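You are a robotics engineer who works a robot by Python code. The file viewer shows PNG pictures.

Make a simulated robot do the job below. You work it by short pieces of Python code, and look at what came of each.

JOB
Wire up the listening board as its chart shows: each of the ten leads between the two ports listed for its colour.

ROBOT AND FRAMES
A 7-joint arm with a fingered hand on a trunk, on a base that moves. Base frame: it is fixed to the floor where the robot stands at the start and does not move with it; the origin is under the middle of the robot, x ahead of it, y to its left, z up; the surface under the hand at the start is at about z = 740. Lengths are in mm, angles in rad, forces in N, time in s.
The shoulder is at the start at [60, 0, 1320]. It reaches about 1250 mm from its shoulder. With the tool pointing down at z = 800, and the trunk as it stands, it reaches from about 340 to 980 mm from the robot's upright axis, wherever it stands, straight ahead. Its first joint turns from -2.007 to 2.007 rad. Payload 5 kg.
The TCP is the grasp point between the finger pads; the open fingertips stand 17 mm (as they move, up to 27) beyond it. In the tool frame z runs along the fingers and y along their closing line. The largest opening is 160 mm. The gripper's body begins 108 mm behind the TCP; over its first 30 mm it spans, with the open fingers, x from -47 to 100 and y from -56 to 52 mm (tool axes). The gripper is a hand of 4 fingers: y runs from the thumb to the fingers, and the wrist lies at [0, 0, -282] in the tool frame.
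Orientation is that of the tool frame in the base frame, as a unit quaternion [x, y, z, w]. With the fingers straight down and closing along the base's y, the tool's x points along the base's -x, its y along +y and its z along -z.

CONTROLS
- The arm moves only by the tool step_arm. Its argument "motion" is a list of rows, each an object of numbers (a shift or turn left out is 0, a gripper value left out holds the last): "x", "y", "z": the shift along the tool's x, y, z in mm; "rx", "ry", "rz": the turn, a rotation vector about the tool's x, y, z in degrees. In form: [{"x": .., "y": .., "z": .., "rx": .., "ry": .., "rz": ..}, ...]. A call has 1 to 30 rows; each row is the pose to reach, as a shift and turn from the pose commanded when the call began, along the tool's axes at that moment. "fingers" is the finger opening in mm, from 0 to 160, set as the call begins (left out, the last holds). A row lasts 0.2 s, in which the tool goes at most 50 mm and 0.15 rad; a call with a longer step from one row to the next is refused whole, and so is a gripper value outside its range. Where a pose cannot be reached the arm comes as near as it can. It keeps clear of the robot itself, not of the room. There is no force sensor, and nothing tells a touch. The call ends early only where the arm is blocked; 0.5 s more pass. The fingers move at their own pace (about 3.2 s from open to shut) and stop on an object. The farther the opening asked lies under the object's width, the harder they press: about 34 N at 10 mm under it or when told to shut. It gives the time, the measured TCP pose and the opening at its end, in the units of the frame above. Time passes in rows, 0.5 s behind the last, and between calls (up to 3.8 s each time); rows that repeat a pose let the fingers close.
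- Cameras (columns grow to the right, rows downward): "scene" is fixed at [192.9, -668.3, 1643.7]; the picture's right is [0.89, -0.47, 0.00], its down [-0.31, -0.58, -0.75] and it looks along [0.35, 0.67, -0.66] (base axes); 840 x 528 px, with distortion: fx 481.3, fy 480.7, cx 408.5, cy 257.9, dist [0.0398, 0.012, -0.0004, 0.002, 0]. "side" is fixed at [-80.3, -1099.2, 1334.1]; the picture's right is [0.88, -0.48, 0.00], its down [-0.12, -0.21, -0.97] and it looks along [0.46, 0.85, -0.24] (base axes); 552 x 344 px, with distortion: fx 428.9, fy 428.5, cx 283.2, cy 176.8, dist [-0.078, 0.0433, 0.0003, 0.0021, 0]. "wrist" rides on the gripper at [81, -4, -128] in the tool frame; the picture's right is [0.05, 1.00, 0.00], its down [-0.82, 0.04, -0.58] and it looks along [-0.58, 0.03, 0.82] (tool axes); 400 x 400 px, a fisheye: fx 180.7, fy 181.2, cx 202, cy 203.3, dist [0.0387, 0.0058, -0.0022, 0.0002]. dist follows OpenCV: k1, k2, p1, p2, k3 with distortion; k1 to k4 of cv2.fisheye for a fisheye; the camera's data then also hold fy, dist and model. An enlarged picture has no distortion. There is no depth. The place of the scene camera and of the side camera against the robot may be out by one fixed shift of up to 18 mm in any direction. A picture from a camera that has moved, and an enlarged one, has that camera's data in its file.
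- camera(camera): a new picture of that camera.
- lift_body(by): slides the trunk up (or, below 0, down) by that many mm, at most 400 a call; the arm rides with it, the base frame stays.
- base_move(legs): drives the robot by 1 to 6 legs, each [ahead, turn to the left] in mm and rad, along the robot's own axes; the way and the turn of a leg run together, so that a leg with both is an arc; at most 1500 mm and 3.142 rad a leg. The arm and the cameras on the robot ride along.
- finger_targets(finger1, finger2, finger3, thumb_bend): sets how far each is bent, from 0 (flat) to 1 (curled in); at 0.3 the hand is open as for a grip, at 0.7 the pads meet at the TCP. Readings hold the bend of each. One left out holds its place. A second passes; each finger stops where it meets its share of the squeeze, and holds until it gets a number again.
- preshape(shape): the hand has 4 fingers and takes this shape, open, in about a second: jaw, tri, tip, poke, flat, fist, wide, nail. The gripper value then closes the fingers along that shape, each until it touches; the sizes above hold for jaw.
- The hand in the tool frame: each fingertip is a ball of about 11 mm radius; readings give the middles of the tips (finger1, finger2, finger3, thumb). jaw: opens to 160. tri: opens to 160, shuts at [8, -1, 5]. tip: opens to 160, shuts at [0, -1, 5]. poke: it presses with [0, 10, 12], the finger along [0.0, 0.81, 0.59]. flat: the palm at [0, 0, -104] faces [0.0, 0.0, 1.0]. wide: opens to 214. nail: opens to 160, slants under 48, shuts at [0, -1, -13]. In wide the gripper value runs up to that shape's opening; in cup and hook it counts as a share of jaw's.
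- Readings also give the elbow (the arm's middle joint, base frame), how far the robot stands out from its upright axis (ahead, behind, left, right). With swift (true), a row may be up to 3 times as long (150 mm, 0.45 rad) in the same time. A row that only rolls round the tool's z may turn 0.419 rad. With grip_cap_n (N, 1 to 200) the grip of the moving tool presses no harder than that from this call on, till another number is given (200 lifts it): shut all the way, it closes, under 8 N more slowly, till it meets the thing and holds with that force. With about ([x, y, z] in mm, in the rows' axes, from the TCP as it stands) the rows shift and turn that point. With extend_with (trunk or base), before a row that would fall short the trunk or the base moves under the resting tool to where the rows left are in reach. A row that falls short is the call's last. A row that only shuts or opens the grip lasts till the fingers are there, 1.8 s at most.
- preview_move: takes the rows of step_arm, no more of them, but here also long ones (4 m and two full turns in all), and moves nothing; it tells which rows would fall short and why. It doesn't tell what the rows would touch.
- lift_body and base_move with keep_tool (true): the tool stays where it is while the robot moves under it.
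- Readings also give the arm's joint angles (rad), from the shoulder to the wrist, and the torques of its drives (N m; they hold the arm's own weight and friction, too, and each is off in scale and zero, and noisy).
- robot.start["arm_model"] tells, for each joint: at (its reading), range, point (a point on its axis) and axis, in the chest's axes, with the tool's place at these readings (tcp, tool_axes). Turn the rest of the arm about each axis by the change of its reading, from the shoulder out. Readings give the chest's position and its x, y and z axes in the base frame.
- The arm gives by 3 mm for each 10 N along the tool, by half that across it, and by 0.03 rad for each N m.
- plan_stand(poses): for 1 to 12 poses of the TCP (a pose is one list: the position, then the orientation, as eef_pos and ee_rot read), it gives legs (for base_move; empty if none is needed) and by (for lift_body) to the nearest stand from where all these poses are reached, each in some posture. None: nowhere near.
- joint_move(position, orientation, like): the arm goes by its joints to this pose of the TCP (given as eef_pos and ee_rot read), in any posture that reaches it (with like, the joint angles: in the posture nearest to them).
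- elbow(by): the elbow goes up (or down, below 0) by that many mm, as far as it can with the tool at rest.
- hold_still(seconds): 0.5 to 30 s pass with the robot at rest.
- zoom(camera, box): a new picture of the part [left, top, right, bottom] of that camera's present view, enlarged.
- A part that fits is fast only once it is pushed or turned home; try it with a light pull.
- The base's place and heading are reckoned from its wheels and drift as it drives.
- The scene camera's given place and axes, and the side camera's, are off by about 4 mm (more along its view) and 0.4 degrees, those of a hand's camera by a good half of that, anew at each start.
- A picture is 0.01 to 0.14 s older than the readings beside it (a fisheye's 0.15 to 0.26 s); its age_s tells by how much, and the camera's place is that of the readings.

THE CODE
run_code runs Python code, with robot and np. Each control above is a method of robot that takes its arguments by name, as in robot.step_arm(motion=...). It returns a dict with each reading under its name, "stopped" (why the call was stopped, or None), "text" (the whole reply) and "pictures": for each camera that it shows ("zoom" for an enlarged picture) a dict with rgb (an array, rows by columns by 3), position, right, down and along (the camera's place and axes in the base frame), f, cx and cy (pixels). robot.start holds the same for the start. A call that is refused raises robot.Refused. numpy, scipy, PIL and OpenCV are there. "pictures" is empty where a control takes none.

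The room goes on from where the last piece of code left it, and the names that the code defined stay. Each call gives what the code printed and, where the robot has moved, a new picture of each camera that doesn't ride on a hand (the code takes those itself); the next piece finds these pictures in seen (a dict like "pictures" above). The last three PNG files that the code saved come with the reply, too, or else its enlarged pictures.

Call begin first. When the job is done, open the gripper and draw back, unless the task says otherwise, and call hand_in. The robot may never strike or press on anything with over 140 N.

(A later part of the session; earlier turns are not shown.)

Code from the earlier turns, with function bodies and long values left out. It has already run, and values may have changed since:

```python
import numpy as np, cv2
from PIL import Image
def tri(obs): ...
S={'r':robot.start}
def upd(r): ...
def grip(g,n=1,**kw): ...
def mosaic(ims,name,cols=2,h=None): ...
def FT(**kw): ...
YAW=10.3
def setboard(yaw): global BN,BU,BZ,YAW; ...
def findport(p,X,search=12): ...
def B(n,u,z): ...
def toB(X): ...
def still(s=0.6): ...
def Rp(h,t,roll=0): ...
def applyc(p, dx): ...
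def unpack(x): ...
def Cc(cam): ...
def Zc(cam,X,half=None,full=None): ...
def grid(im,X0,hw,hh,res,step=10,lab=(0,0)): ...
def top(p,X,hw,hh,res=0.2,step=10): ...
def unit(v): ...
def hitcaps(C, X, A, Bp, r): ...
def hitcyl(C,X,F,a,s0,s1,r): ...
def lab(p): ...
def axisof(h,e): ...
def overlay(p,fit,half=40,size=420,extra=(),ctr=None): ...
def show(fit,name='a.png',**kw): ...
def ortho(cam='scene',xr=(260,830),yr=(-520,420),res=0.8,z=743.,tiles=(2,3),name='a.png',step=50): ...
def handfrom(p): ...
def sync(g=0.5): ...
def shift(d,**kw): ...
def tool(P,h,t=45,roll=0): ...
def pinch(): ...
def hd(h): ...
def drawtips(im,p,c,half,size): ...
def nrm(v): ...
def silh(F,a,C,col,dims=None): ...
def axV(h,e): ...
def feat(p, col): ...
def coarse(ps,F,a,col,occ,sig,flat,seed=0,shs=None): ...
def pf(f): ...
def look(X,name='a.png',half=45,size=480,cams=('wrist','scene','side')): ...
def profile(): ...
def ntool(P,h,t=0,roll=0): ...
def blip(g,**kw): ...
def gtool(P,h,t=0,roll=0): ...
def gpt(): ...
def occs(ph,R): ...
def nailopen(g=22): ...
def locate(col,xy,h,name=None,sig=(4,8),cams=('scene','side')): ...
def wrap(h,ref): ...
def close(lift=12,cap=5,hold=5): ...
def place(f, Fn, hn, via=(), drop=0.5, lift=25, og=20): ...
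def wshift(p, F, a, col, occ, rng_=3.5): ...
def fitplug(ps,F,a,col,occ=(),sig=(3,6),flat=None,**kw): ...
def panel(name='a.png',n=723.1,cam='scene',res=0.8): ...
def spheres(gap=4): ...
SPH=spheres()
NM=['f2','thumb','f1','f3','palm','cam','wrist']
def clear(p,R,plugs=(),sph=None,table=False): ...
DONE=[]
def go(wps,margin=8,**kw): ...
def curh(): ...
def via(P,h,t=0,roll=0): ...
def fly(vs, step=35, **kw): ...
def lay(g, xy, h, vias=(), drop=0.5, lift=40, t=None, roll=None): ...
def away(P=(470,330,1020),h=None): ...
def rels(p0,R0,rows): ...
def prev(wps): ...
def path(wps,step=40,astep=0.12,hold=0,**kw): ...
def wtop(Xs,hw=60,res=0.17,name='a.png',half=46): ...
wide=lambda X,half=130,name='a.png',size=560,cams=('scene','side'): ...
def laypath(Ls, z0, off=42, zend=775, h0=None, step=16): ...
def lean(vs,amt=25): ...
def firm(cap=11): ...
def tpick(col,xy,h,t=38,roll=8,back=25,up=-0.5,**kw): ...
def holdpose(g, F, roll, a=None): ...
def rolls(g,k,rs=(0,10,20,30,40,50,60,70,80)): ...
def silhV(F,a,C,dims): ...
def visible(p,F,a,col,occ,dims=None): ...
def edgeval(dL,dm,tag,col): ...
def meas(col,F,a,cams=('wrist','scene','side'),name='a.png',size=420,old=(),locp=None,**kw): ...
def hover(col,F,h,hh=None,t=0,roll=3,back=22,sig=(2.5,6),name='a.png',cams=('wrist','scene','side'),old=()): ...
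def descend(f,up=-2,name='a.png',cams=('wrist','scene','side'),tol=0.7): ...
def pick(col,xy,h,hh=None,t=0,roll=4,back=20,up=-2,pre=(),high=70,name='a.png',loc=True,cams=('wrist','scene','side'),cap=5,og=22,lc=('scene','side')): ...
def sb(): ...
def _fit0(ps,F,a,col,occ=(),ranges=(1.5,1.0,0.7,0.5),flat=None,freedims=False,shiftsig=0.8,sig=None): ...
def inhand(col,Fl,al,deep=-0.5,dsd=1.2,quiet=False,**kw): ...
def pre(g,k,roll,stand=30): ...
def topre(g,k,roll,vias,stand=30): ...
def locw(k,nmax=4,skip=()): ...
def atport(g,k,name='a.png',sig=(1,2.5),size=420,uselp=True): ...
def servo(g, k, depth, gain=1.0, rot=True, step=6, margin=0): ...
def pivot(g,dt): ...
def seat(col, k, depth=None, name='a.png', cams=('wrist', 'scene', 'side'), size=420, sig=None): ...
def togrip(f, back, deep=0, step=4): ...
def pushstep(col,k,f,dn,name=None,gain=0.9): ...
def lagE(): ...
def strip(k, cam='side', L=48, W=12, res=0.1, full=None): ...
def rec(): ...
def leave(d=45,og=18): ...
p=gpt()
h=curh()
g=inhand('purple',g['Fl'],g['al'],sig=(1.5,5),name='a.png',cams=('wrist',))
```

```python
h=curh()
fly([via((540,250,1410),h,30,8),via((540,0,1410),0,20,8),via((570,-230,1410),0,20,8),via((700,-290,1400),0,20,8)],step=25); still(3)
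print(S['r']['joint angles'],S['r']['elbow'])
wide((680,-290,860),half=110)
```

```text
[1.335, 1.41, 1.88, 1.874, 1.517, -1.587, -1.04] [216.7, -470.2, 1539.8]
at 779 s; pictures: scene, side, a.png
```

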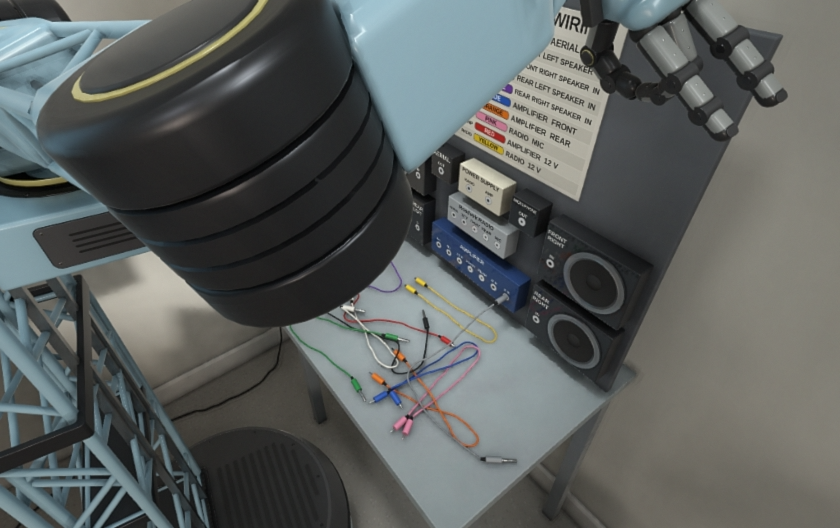

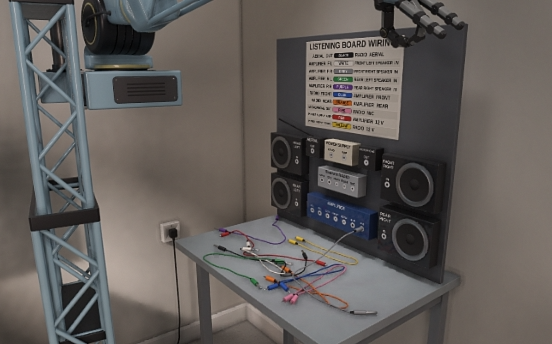

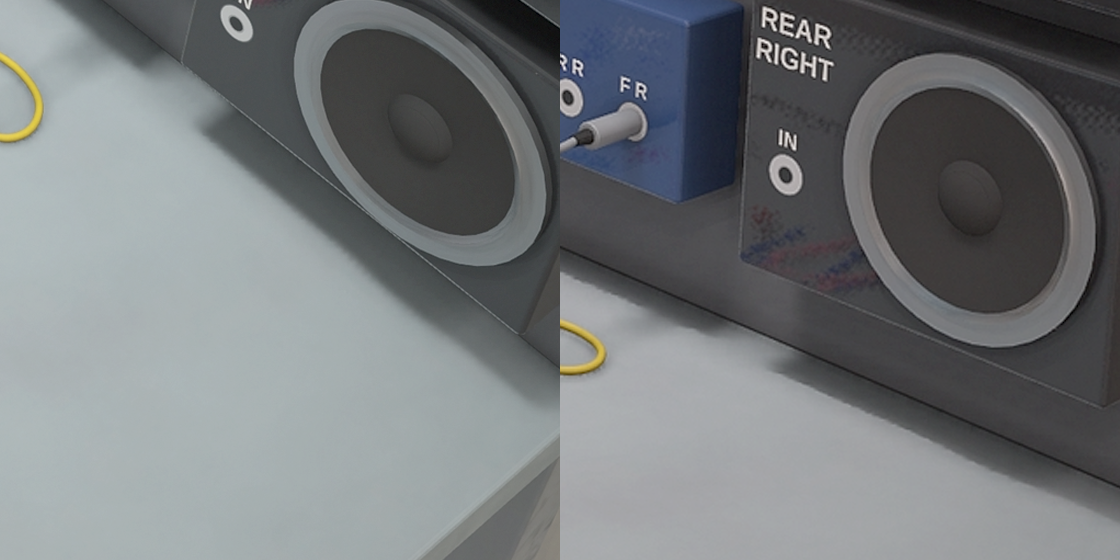

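```python
nailopen(22)
fly([via((600,-200,1150),0,10,0),via((520,0,1050),0,0,0),via((420,380,1020),0,0,0)],step=35); still(); sync(1)
print(S['r']['joint angles'],S['r']['elbow'])
ortho(name='a.png')
```

```text
[0.237, 1.906, 1.452, 2.121, 1.225, -1.648, 0.321] [528.8, -65.9, 1280.4]
at 787 s; pictures: scene, side, a.png
```

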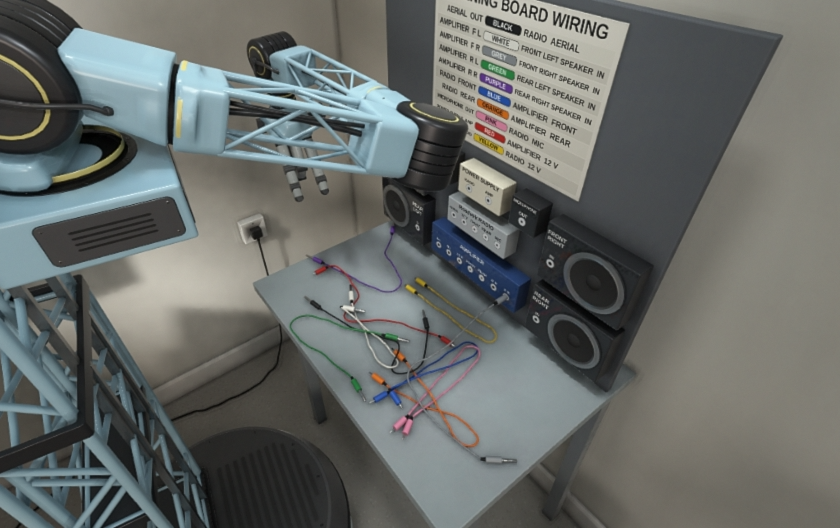

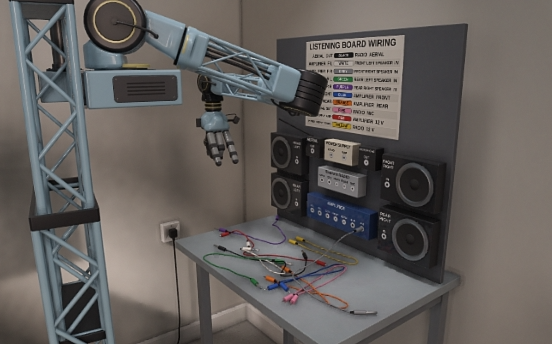

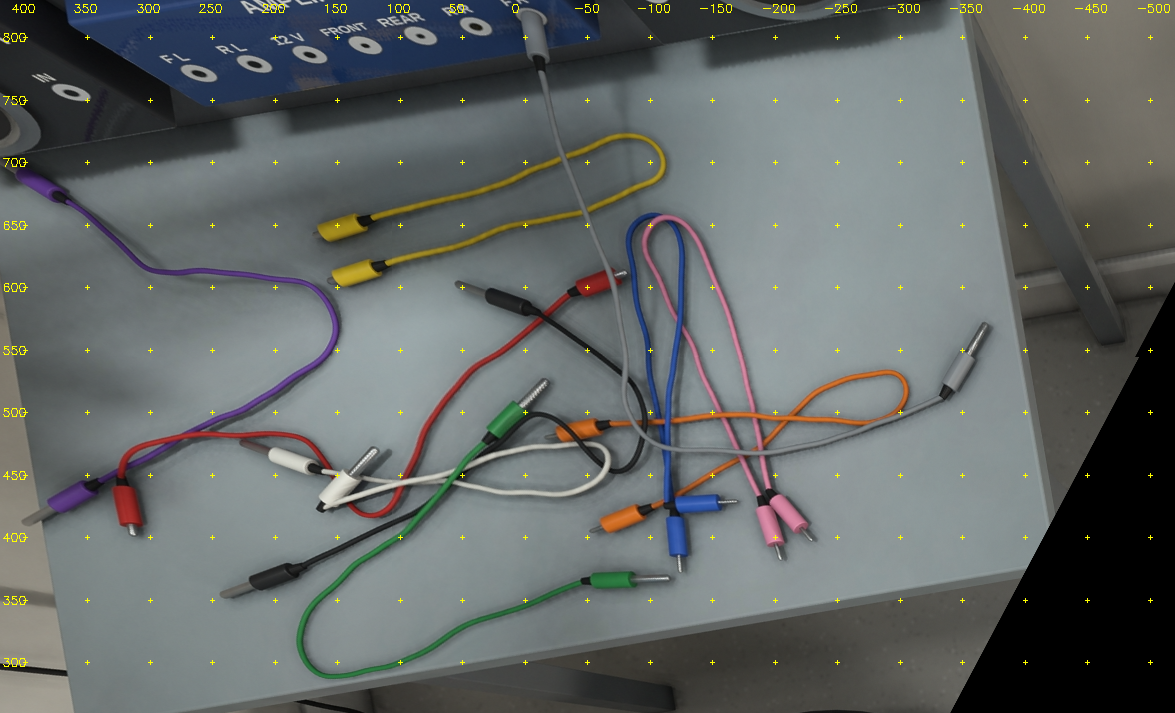

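```python
ims=look(np.array([455,310,745.]),None,half=95,size=560,cams=('wrist','scene','side'))+look(np.array([680,385,745.]),None,half=70,size=560,cams=('wrist','scene','side'))
mosaic(ims,'a.png',3)
pf(locate('purple',(428,378),115))
```

```text
purple F [425.  371.5 746.1] h 119.7 e -0.0 q ['69/78', '39/72'] sh [] sd [0.1 0.2 0.1 0.4 0.2]
at 787 s; pictures: a.png
```

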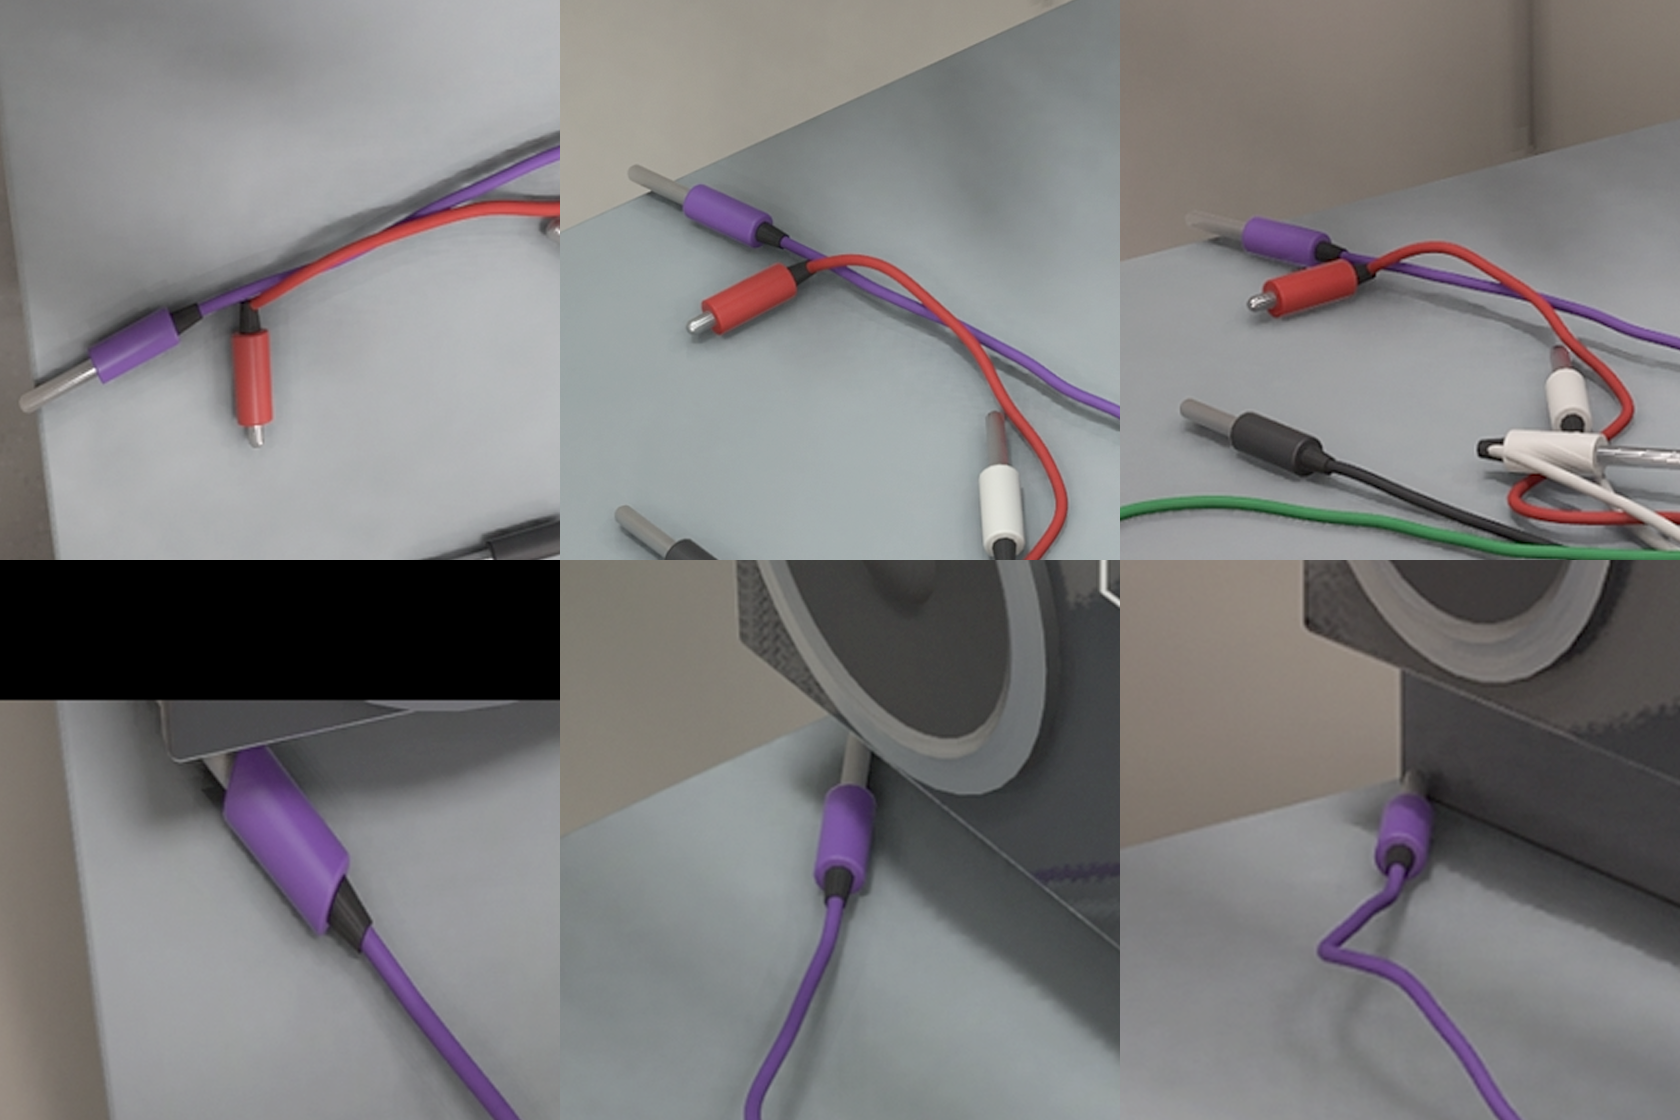

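```python
print([ (j['range']) for j in robot.start['arm_model']['joints']] if 'joints' in robot.start['arm_model'] else robot.start['arm_model'])
g=pick('purple',np.array([425,371.5]),119.7,back=19,pre=[via((440,360,950),120,0,4)],cams=('wrist','scene','side'))
```

```text
{'at': [0.02845, 0.21555, 0.17069, 1.82492, -0.03927, 1.10427, -1.41494], 'range': [[-1.95477, 1.95477], [-0.31416, 2.70526], [-2.56563, 2.56563], [0.03491, 2.56563], [-2.86234, 2.86234], [-2.00713, 2.00713], [-3.00197, 3.00197]], 'point': [[59.9, -0.1, -99.9], [59.9, -0.1, 0.1], [91.9, -1.0, 146.4], [208.4, 3.0, 478.6], [357.9, 24.8, 450.9], [634.4, 68.5, 310.1], [634.4, 68.6, 240.1]], 'axis': [[0.0001, 0.0001, -1.0], [0.0284, 0.9996, 0.0001], [0.2137, -0.0062, 0.9769], [-0.1378, 0.9898, 0.0364], [0.8824, 0.1394, -0.4494], [-0.1554, 0.9878, 0.0013], [0.0001, 0.0013, -1.0]], 'slides': [False, False, False, False, False, False, False], 'tcp': [634.5, 68.8, 28.4], 'tool_axes': [[-1.0, -0.0002, -0.0001], [-0.0002, 1.0, 0.0013], [0.0001, 0.0013, -1.0]]}
purple F [425.  371.4 746.1] h 119.7 e -0.0 q ['66/78', '36/74'] sh [] sd [0.1 0.2 0.1 0.4 0.2]
purple F [425.  371.4 746.1] h 119.2 e -0.0 q ['61/77', '71/78', '31/74'] sh [ 0.7 -0.1 -0.1] sd [0.1 0.2 0.1 0.2 0.2]
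descend  [ 0.8 -0.5  1.6] 70/76 [ 0.5 -0.7 -0.3] 69/75 [-0.6  0.4  2. ] 66/77
t 801.6 [0.17, 0.74, 0.16, 0.59] [[104, 0], [12, -10], [108, -2], [-16, -13]]
inhand: back 18.6 deep 0.1 lat -0.6 tilt -0.4 yaw -0.1 q 51/53 22/30 12/23 F [424.4 369.1 758.5]
at 802 s; pictures: scene, side, a.png
```

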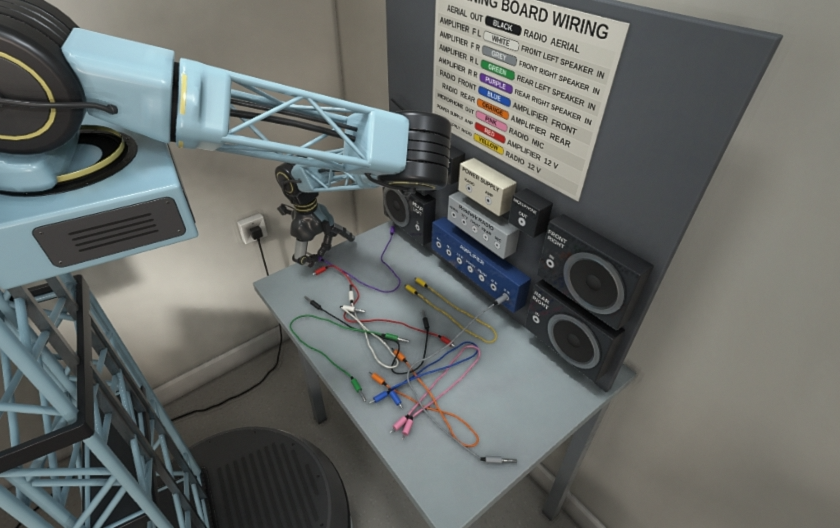

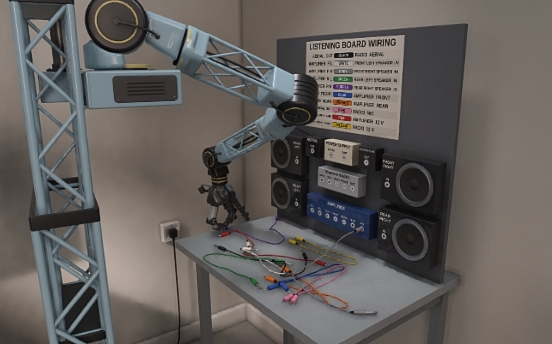

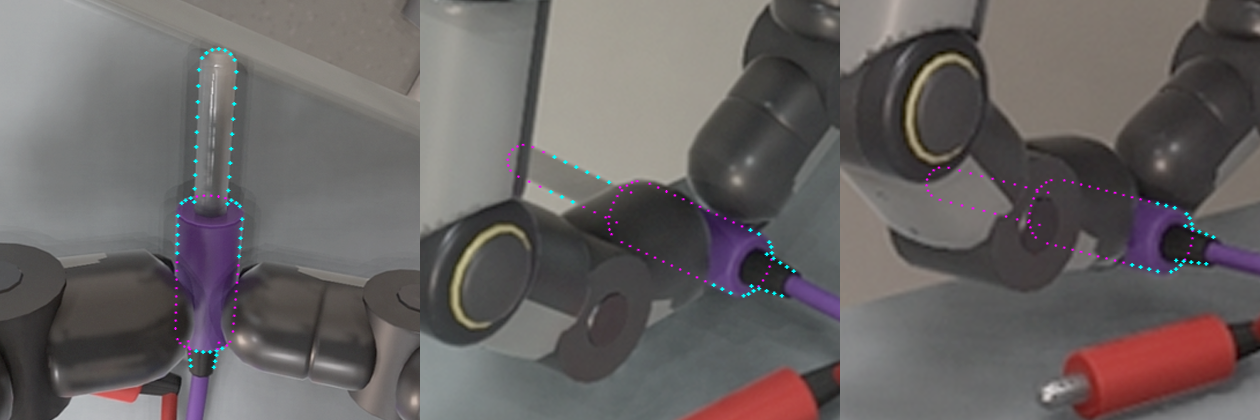

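```python
h=curh()
fly([via((470,365,775),h,0,4),via((520,330,850),h-20,0,4),via((530,270,1000),h-60,0,4),via((540,250,1200),30,0,4),via((550,240,1370),0,0,4)],step=22); still(1.5)
g2=inhand('purple',g['Fl'],g['al'],sig=(1.5,5),name='a.png',cams=('wrist',)); print(S['r']['elbow'])
```

```text
inhand: back 18.3 deep -0.3 lat -0.4 tilt 1.1 yaw -0.0 q 42/52 F [ 566.3  237.9 1373.3]
[482.9, -204.3, 1626.6]
at 812 s; pictures: scene, side, a.png
```

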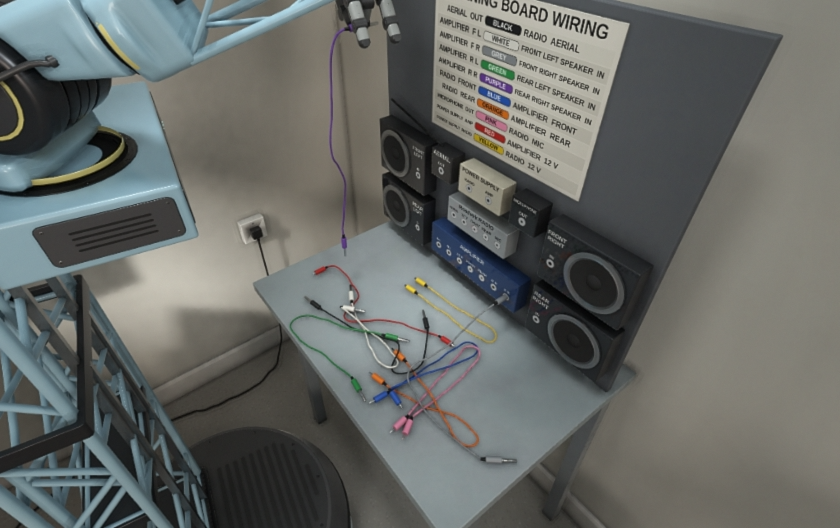

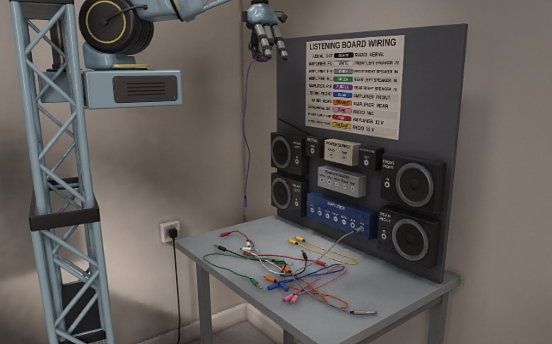

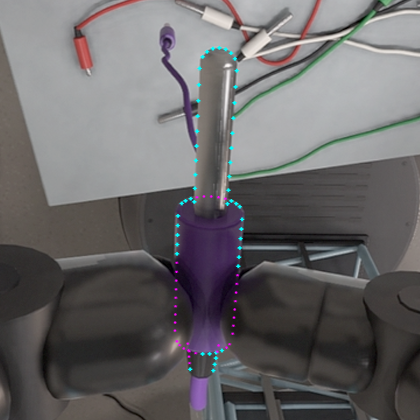

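```python
T=tri([(Cc('scene'),(345,256)),(Cc('side'),(245,209))]); print(T,gpt())
fly([via((540,60,1385),-20,0,4),via((560,-130,1385),-60,0,4),via((690,-215,1370),-100,0,4)],step=22); still(2)
print(S['r']['joint angles'],S['r']['elbow'])
wide((690,-200,830),half=110)
```

```text
(array([460.3, 198.4, 873.6]), [1.8661311093847885, 1.8661311093848605]) [ 550.  240. 1370.]
[1.161, 1.206, 1.632, 1.66, 1.979, -1.648, 0.691] [286.3, -412.1, 1628.5]
at 822 s; pictures: scene, side, a.png
```

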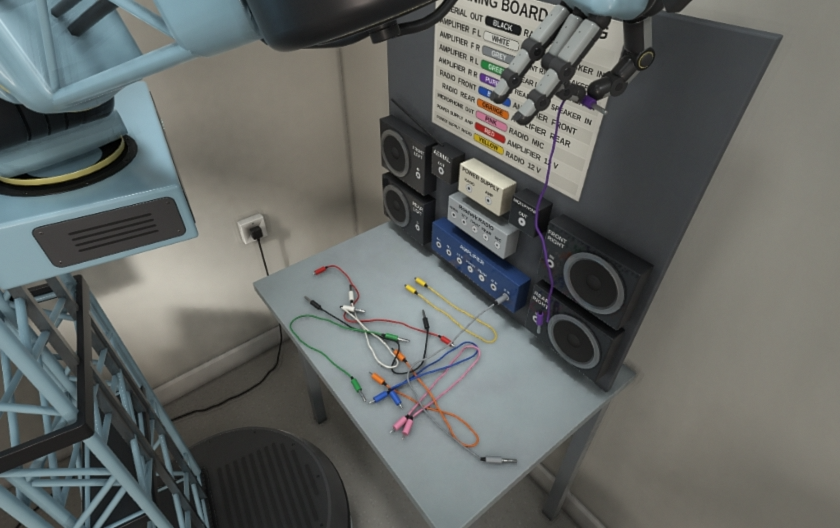

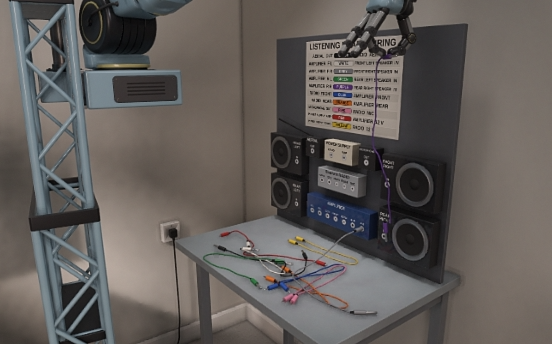

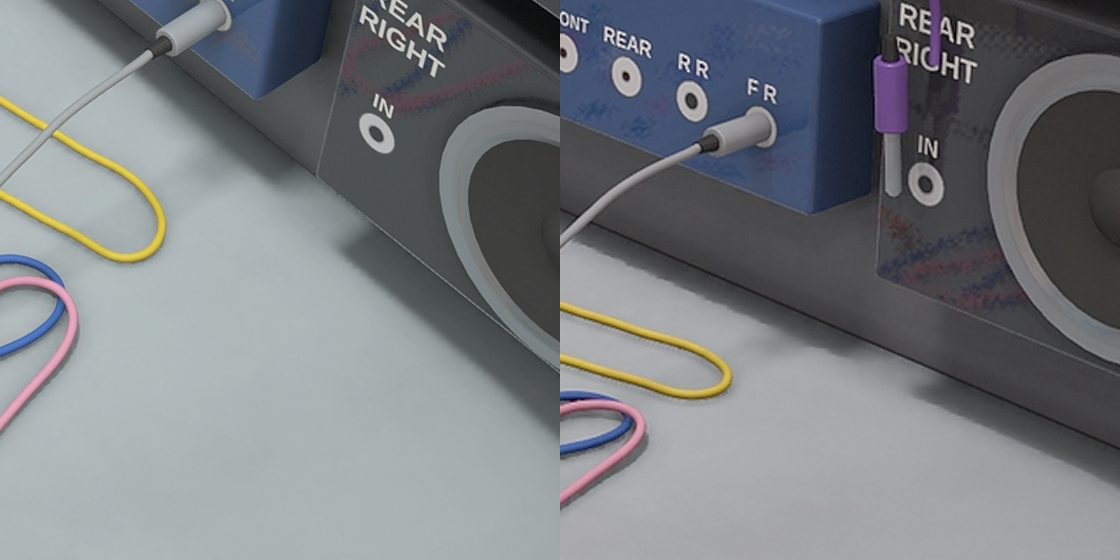

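```python
T=tri([(Cc('scene'),(538.5,333)),(Cc('side'),(386,240))]); print(T,gpt())
Ls=[(722,-205),(690,-205),(650,-205),(560,-208),(485,-218),(445,-255),(465,-298),(535,-302)]
vs=laypath(Ls,1258,off=26,h0=-170)
vs=[(P,max(h,-100),0,4) for P,h,t,r in vs]; vs=lean(vs)
for v in vs: print(v[0],round(v[1]),round(v[2]),round(v[3]))
fly([via(vs[0][0]+[0,0,30],-100,0,4)]+vs,step=16); still()
wide((600,-250,750),half=190)
```

```text
(array([ 738.3, -203. ,  849.8]), [0.042822407837366176, 0.042822407837389824]) [ 690. -215. 1370.]
[ 696. -205. 1258.] -100 0 4
[ 664. -205. 1226.] -100 0 4
[ 624.  -205.4 1186. ] -100 0 4
[ 534.1 -210.2 1096. ] -100 0 4
[ 461.5 -229.1 1020.3] -100 0 4
[ 440.  -280.5  965.8] -100 0 4
[ 486.5 -312.6  918.4] -34 0 4
[ 561.  -303.5  848.3] -3 0 4
at 839 s; pictures: scene, side, a.png
```

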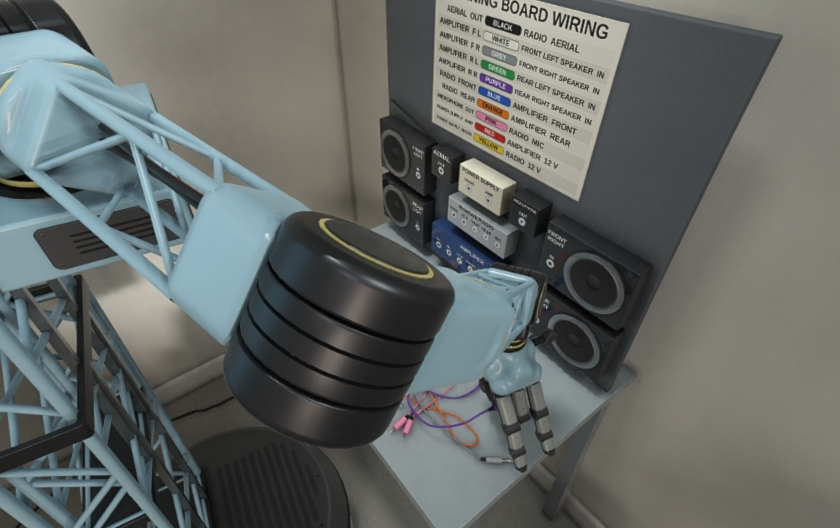

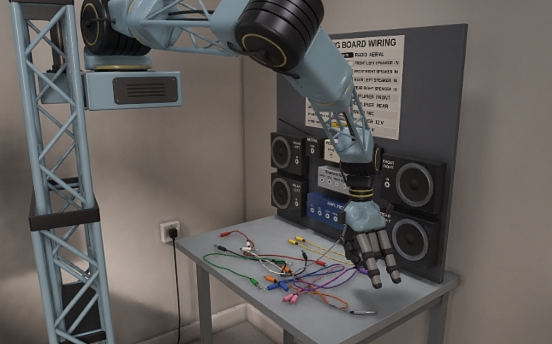

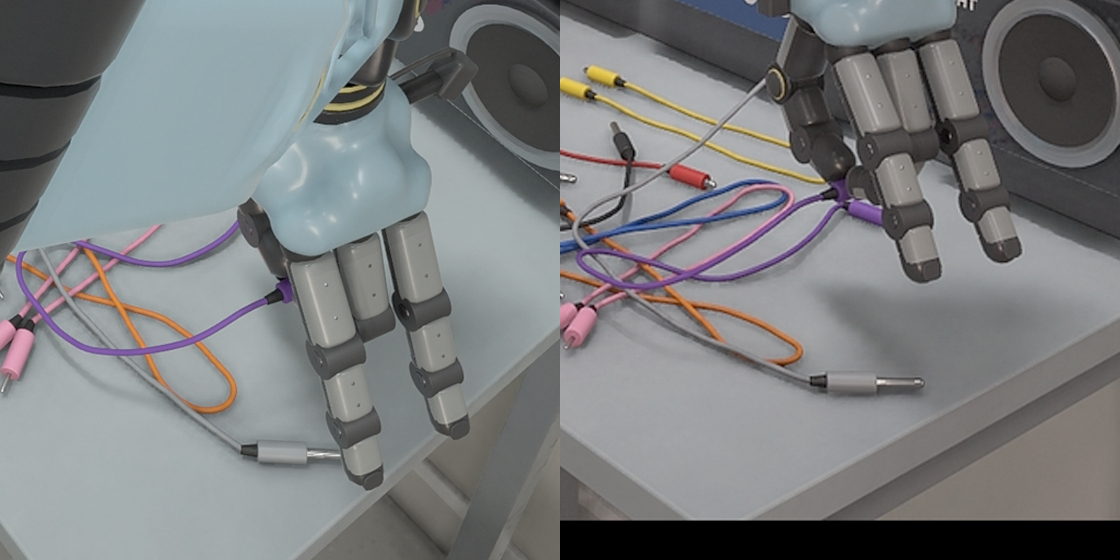

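```python
r=upd(robot.elbow(by=200)); print(r['text'][:200],r['elbow'],r['joint angles']); still()
p=Cc('wrist'); im=top(p,np.array([620,-250,743.]),200,200,0.6,50); Image.fromarray((255*(im/255.)**0.75).astype(np.uint8)).save('a.png')
```

```text
t: 841.6
eef_pos: [560.5, -306.7, 849.0]
ee_rot: [0.999, -0.03, -0.002, 0.036]
finger_gap: 110.9
shape: fingers
bend: [0.17, 0.74, 0.14, 0.59]
fingertips: [[29.8, 104.9, 0.3], [0.1, 12.0, -10.3], [-29 [446.3, -293.0, 1580.6] [0.667, 1.225, 0.169, 1.813, 1.871, -0.23, -0.864]
at 842 s; pictures: scene, side, a.png
```

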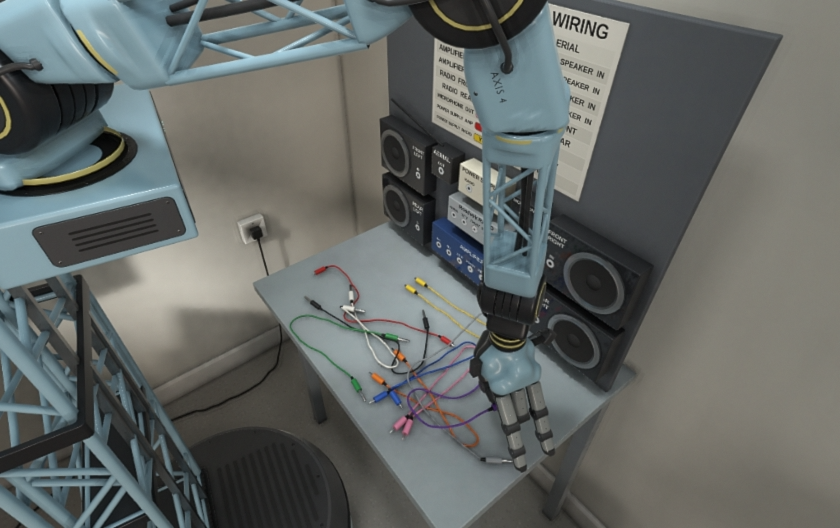

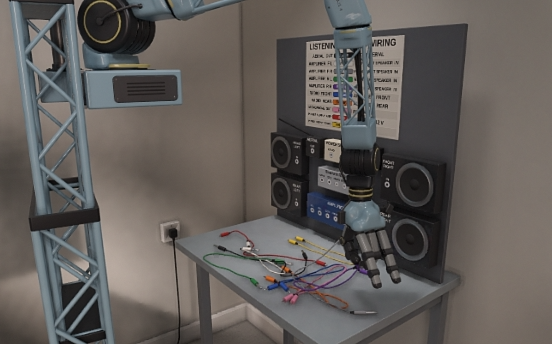

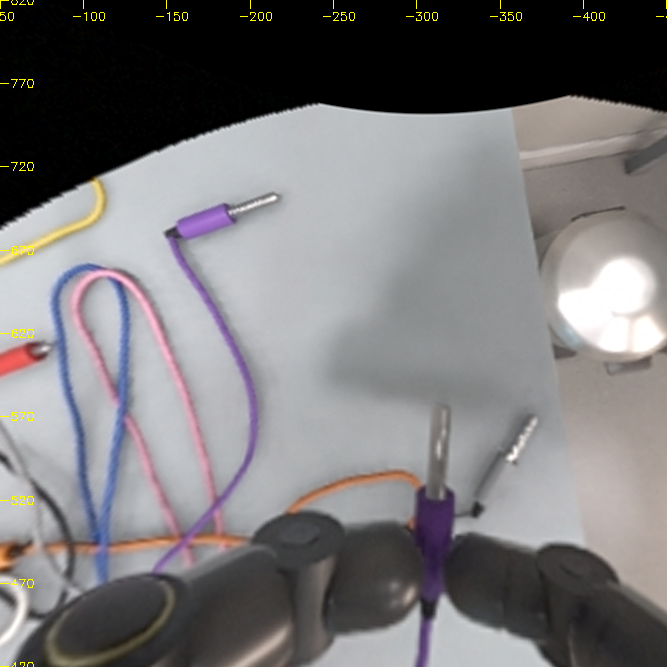

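```python
g['hh']=g['ph']=curh()
lay(g,(655,-300),0,vias=[((600,-302,800),0)],drop=0.5)
fly([via((520,-150,950),0,0,0),via((450,250,1020),0,0,0)]); still(); sync(1); print(S['r']['elbow'])
ortho(name='a.png')
```

```text
[403.3, 179.5, 1761.8]
at 854 s; pictures: scene, side, a.png
```

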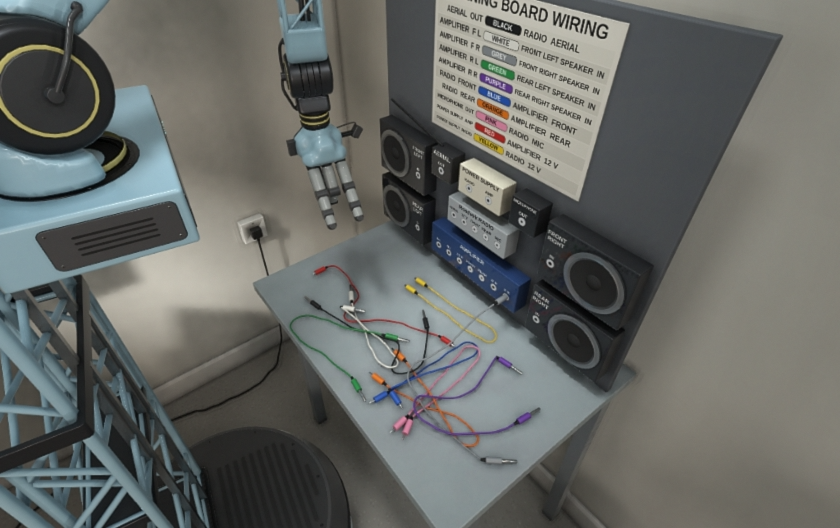

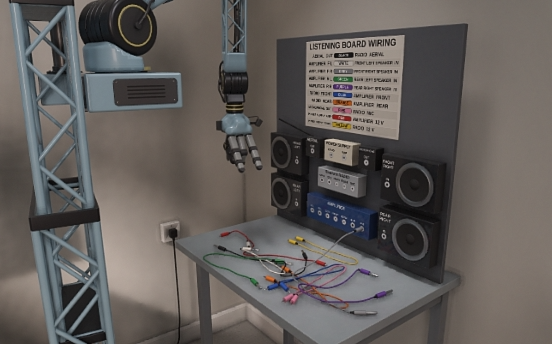

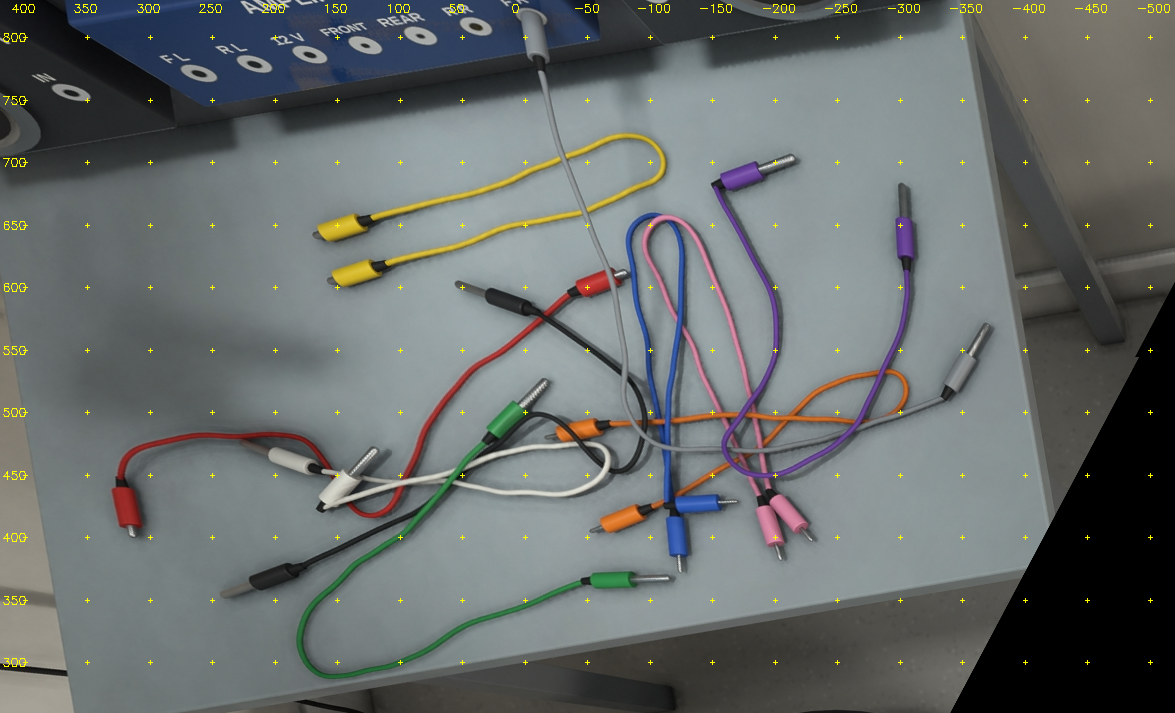

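```python
g=pick('purple',np.array([692,-188.]),-73,back=18,pre=[via((520,-100,980),-40,0,4),via((620,-190,900),-73,0,4)],high=60)
lay(g,(668,-205),0,vias=[((660,-190,775),-50)],drop=0.5)
```

```text
purple F [ 693.  -189.4  746.1] h -70.2 e -0.0 q ['58/79', '67/80'] sh [] sd [0.1 0.2 0.1 0.3 0.2]
Traceback (most recent call last):
  File "code100", line 1, in <module>
    g=pick('purple',np.array([692,-188.]),-73,back=18,pre=[via((520,-100,980),-40,0,4),via((620,-190,900),-73,0,4)],high=60)
  File "code73", line 59, in pick
    fly(list(pre)+[via(F-hd(h)*back+[0,0,high],hh,t,roll)])
    ~~~^^^^^^^^^^^^^^^^^^^^^^^^^^^^^^^^^^^^^^^^^^^^^^^^^^^^
  File "code37", line 45, in fly
    r=go(wps,step=step,**kw); S['h']=h0; S['tr']=(t0,r0); return r
  File "code37", line 29, in go
    if c[0]<margin and c[0]<clear(*S['cmd'],DONE)[0]-0.5: raise RuntimeError('too near the board: %.1f %s'%c)
                                                          ^^^^^^^^^^^^^^^^^^^^^^^^^^^^^^^^^^^^^^^^^^^^^^^^^^^
RuntimeError: too near the board: -21.3 wrist
at 854 s; pictures: scene, side, 2322_zoom.png, 2324_zoom.png
```

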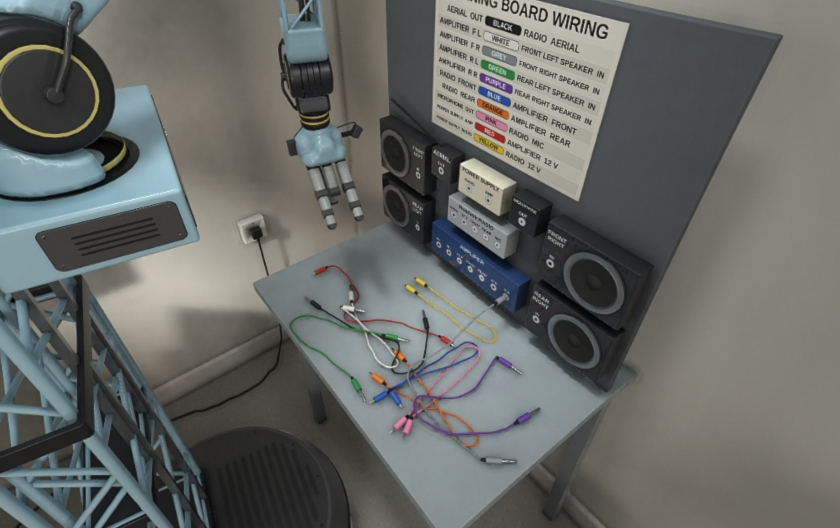

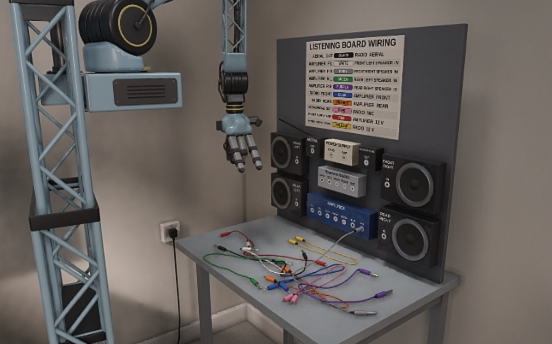

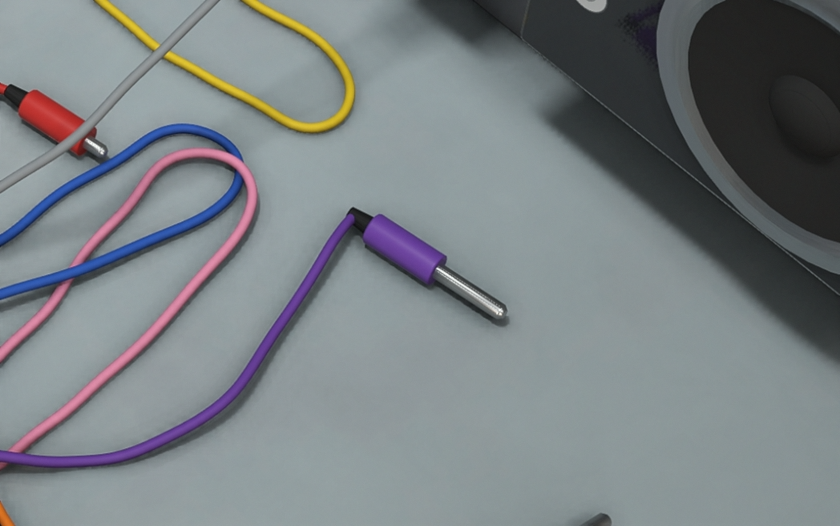

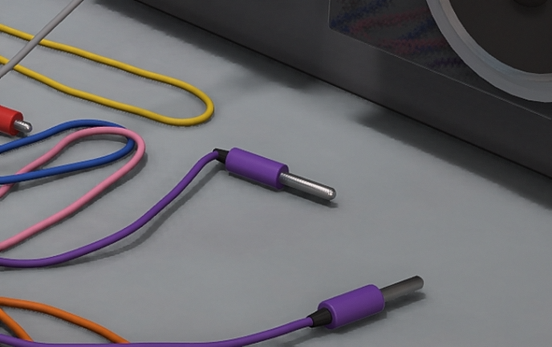

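```python
grip(0,1,grip_cap_n=5); FT(finger1=0,finger3=0); sb()
s0=np.array([710,-160,747.]); 
for P in (s0+[0,0,35],s0):
    print(clear(*gtool(P,20,25,6),DONE,table=True))
fly([via((560,-200,950),20,25,6),via((660,-200,830),20,25,6),via(s0+[0,-8,30],20,25,6)],step=30); still(); sync(1)
fly([via(s0,20,25,6)],step=8); still()
look(s0,'a.png',half=55,size=450)
```

```text
t 857.2 [0.06, 0.76, 0.07, 0.85] [[119, -9], [7, -12], [118, -8], [-12, -14]]
(np.float64(-3.325201545209893), 'f1')
(np.float64(2.2317131069487974), 'f1')
Traceback (most recent call last):
  File "code101", line 5, in <module>
    fly([via((560,-200,950),20,25,6),via((660,-200,830),20,25,6),via(s0+[0,-8,30],20,25,6)],step=30); still(); sync(1)
    ~~~^^^^^^^^^^^^^^^^^^^^^^^^^^^^^^^^^^^^^^^^^^^^^^^^^^^^^^^^^^^^^^^^^^^^^^^^^^^^^^^^^^^^^^^^^^^^^
  File "code37", line 45, in fly
    r=go(wps,step=step,**kw); S['h']=h0; S['tr']=(t0,r0); return r
  File "code37", line 29, in go
    if c[0]<margin and c[0]<clear(*S['cmd'],DONE)[0]-0.5: raise RuntimeError('too near the board: %.1f %s'%c)
                                                          ^^^^^^^^^^^^^^^^^^^^^^^^^^^^^^^^^^^^^^^^^^^^^^^^^^^
RuntimeError: too near the board: -2.0 f1
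at 857 s; pictures: scene, side
```

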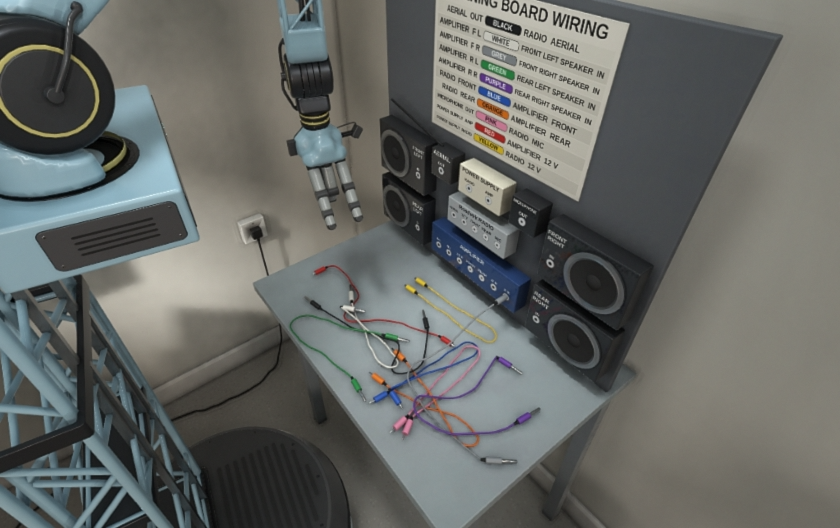

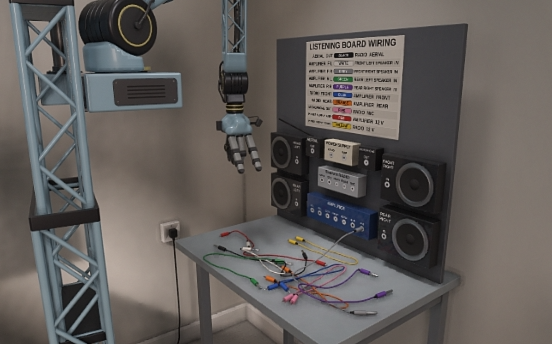

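```python
for h in (0,-10,-20):
  for t in (15,22,30):
    print(h,t,[ '%.0f %s'%clear(*gtool(s0+[0,0,dz],h,t,9),DONE) for dz in (0,25)], '%.0f %s'%clear(*gtool(s0-[200,0,0],h,t,9),DONE,SPH[SPH[:,4]>=2],table=True))
print(NM)
```

```text
0 15 ['-12 cam', '-12 cam'] 22 f3
0 22 ['-0 cam', '-0 cam'] 18 f3
0 30 ['12 palm', '10 thumb'] 13 f3
-10 15 ['-22 cam', '-22 cam'] 22 f3
-10 22 ['-6 cam', '-6 cam'] 18 f3
-10 30 ['3 palm', '0 thumb'] 13 f3
-20 15 ['-25 cam', '-25 cam'] 22 f3
-20 22 ['-10 cam', '-10 cam'] 18 f3
-20 30 ['-2 palm', '-10 thumb'] 13 f3
['f2', 'thumb', 'f1', 'f3', 'palm', 'cam', 'wrist']
at 857 s; pictures: none, as the robot has not moved
```

```python
s0=np.array([710,-166,747.]); A=(3,31,9)
print([ '%.0f %s'%clear(*gtool(s0+[0,0,dz],*A),DONE) for dz in (0,25)])
fly([via((560,-220,950),*A),via((660,-215,810),*A),via(s0+[0,-12,26],*A)],step=30); still(); sync(1)
fly([via(s0,*A)],step=8); still()
look(s0,'a.png',half=55,size=450)
```

```text
['20 palm', '18 thumb']
at 866 s; pictures: scene, side, a.png
```

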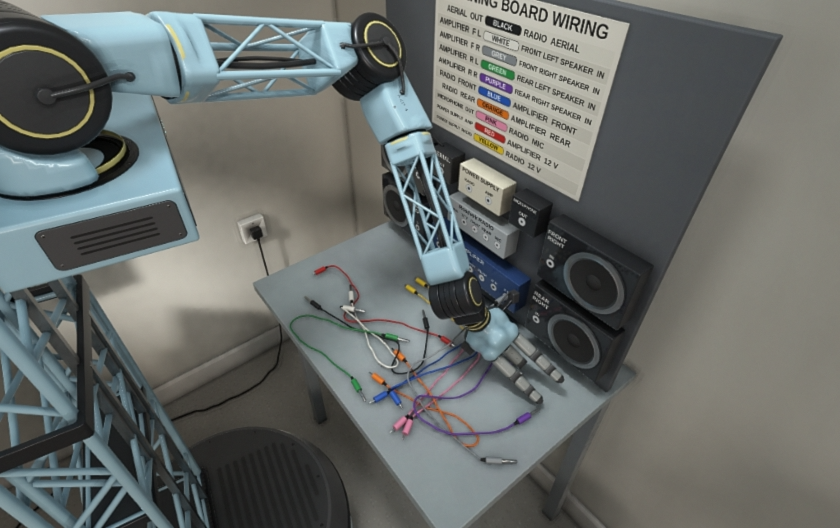

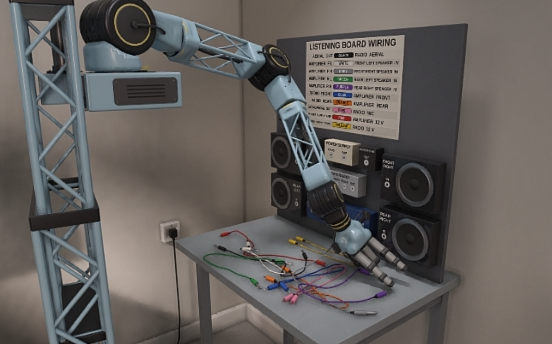

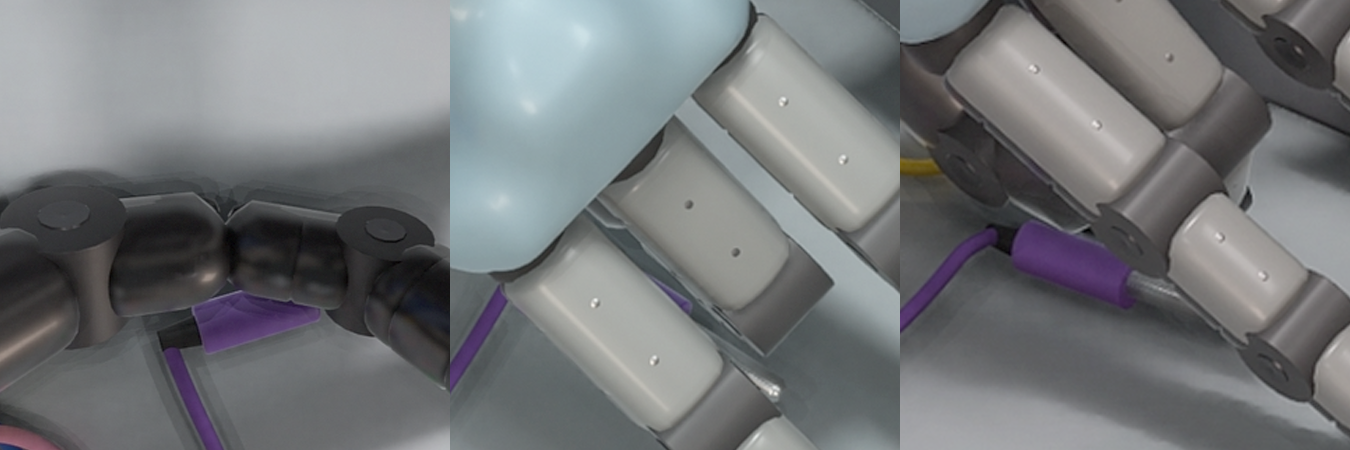

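```python
fly([via((660,-180,747),*A)],step=7); shift([8,0,3],step=6); shift([0,0,50],step=15)
fly([via((640,-200,830),0,10,4)]); nailopen(22); still()
p=Cc('wrist'); im=top(p,np.array([620,-230,743.]),130,130,0.45,50); Image.fromarray((255*(im/255.)**0.75).astype(np.uint8)).save('a.png')
```

```text
at 874 s; pictures: scene, side, a.png
```

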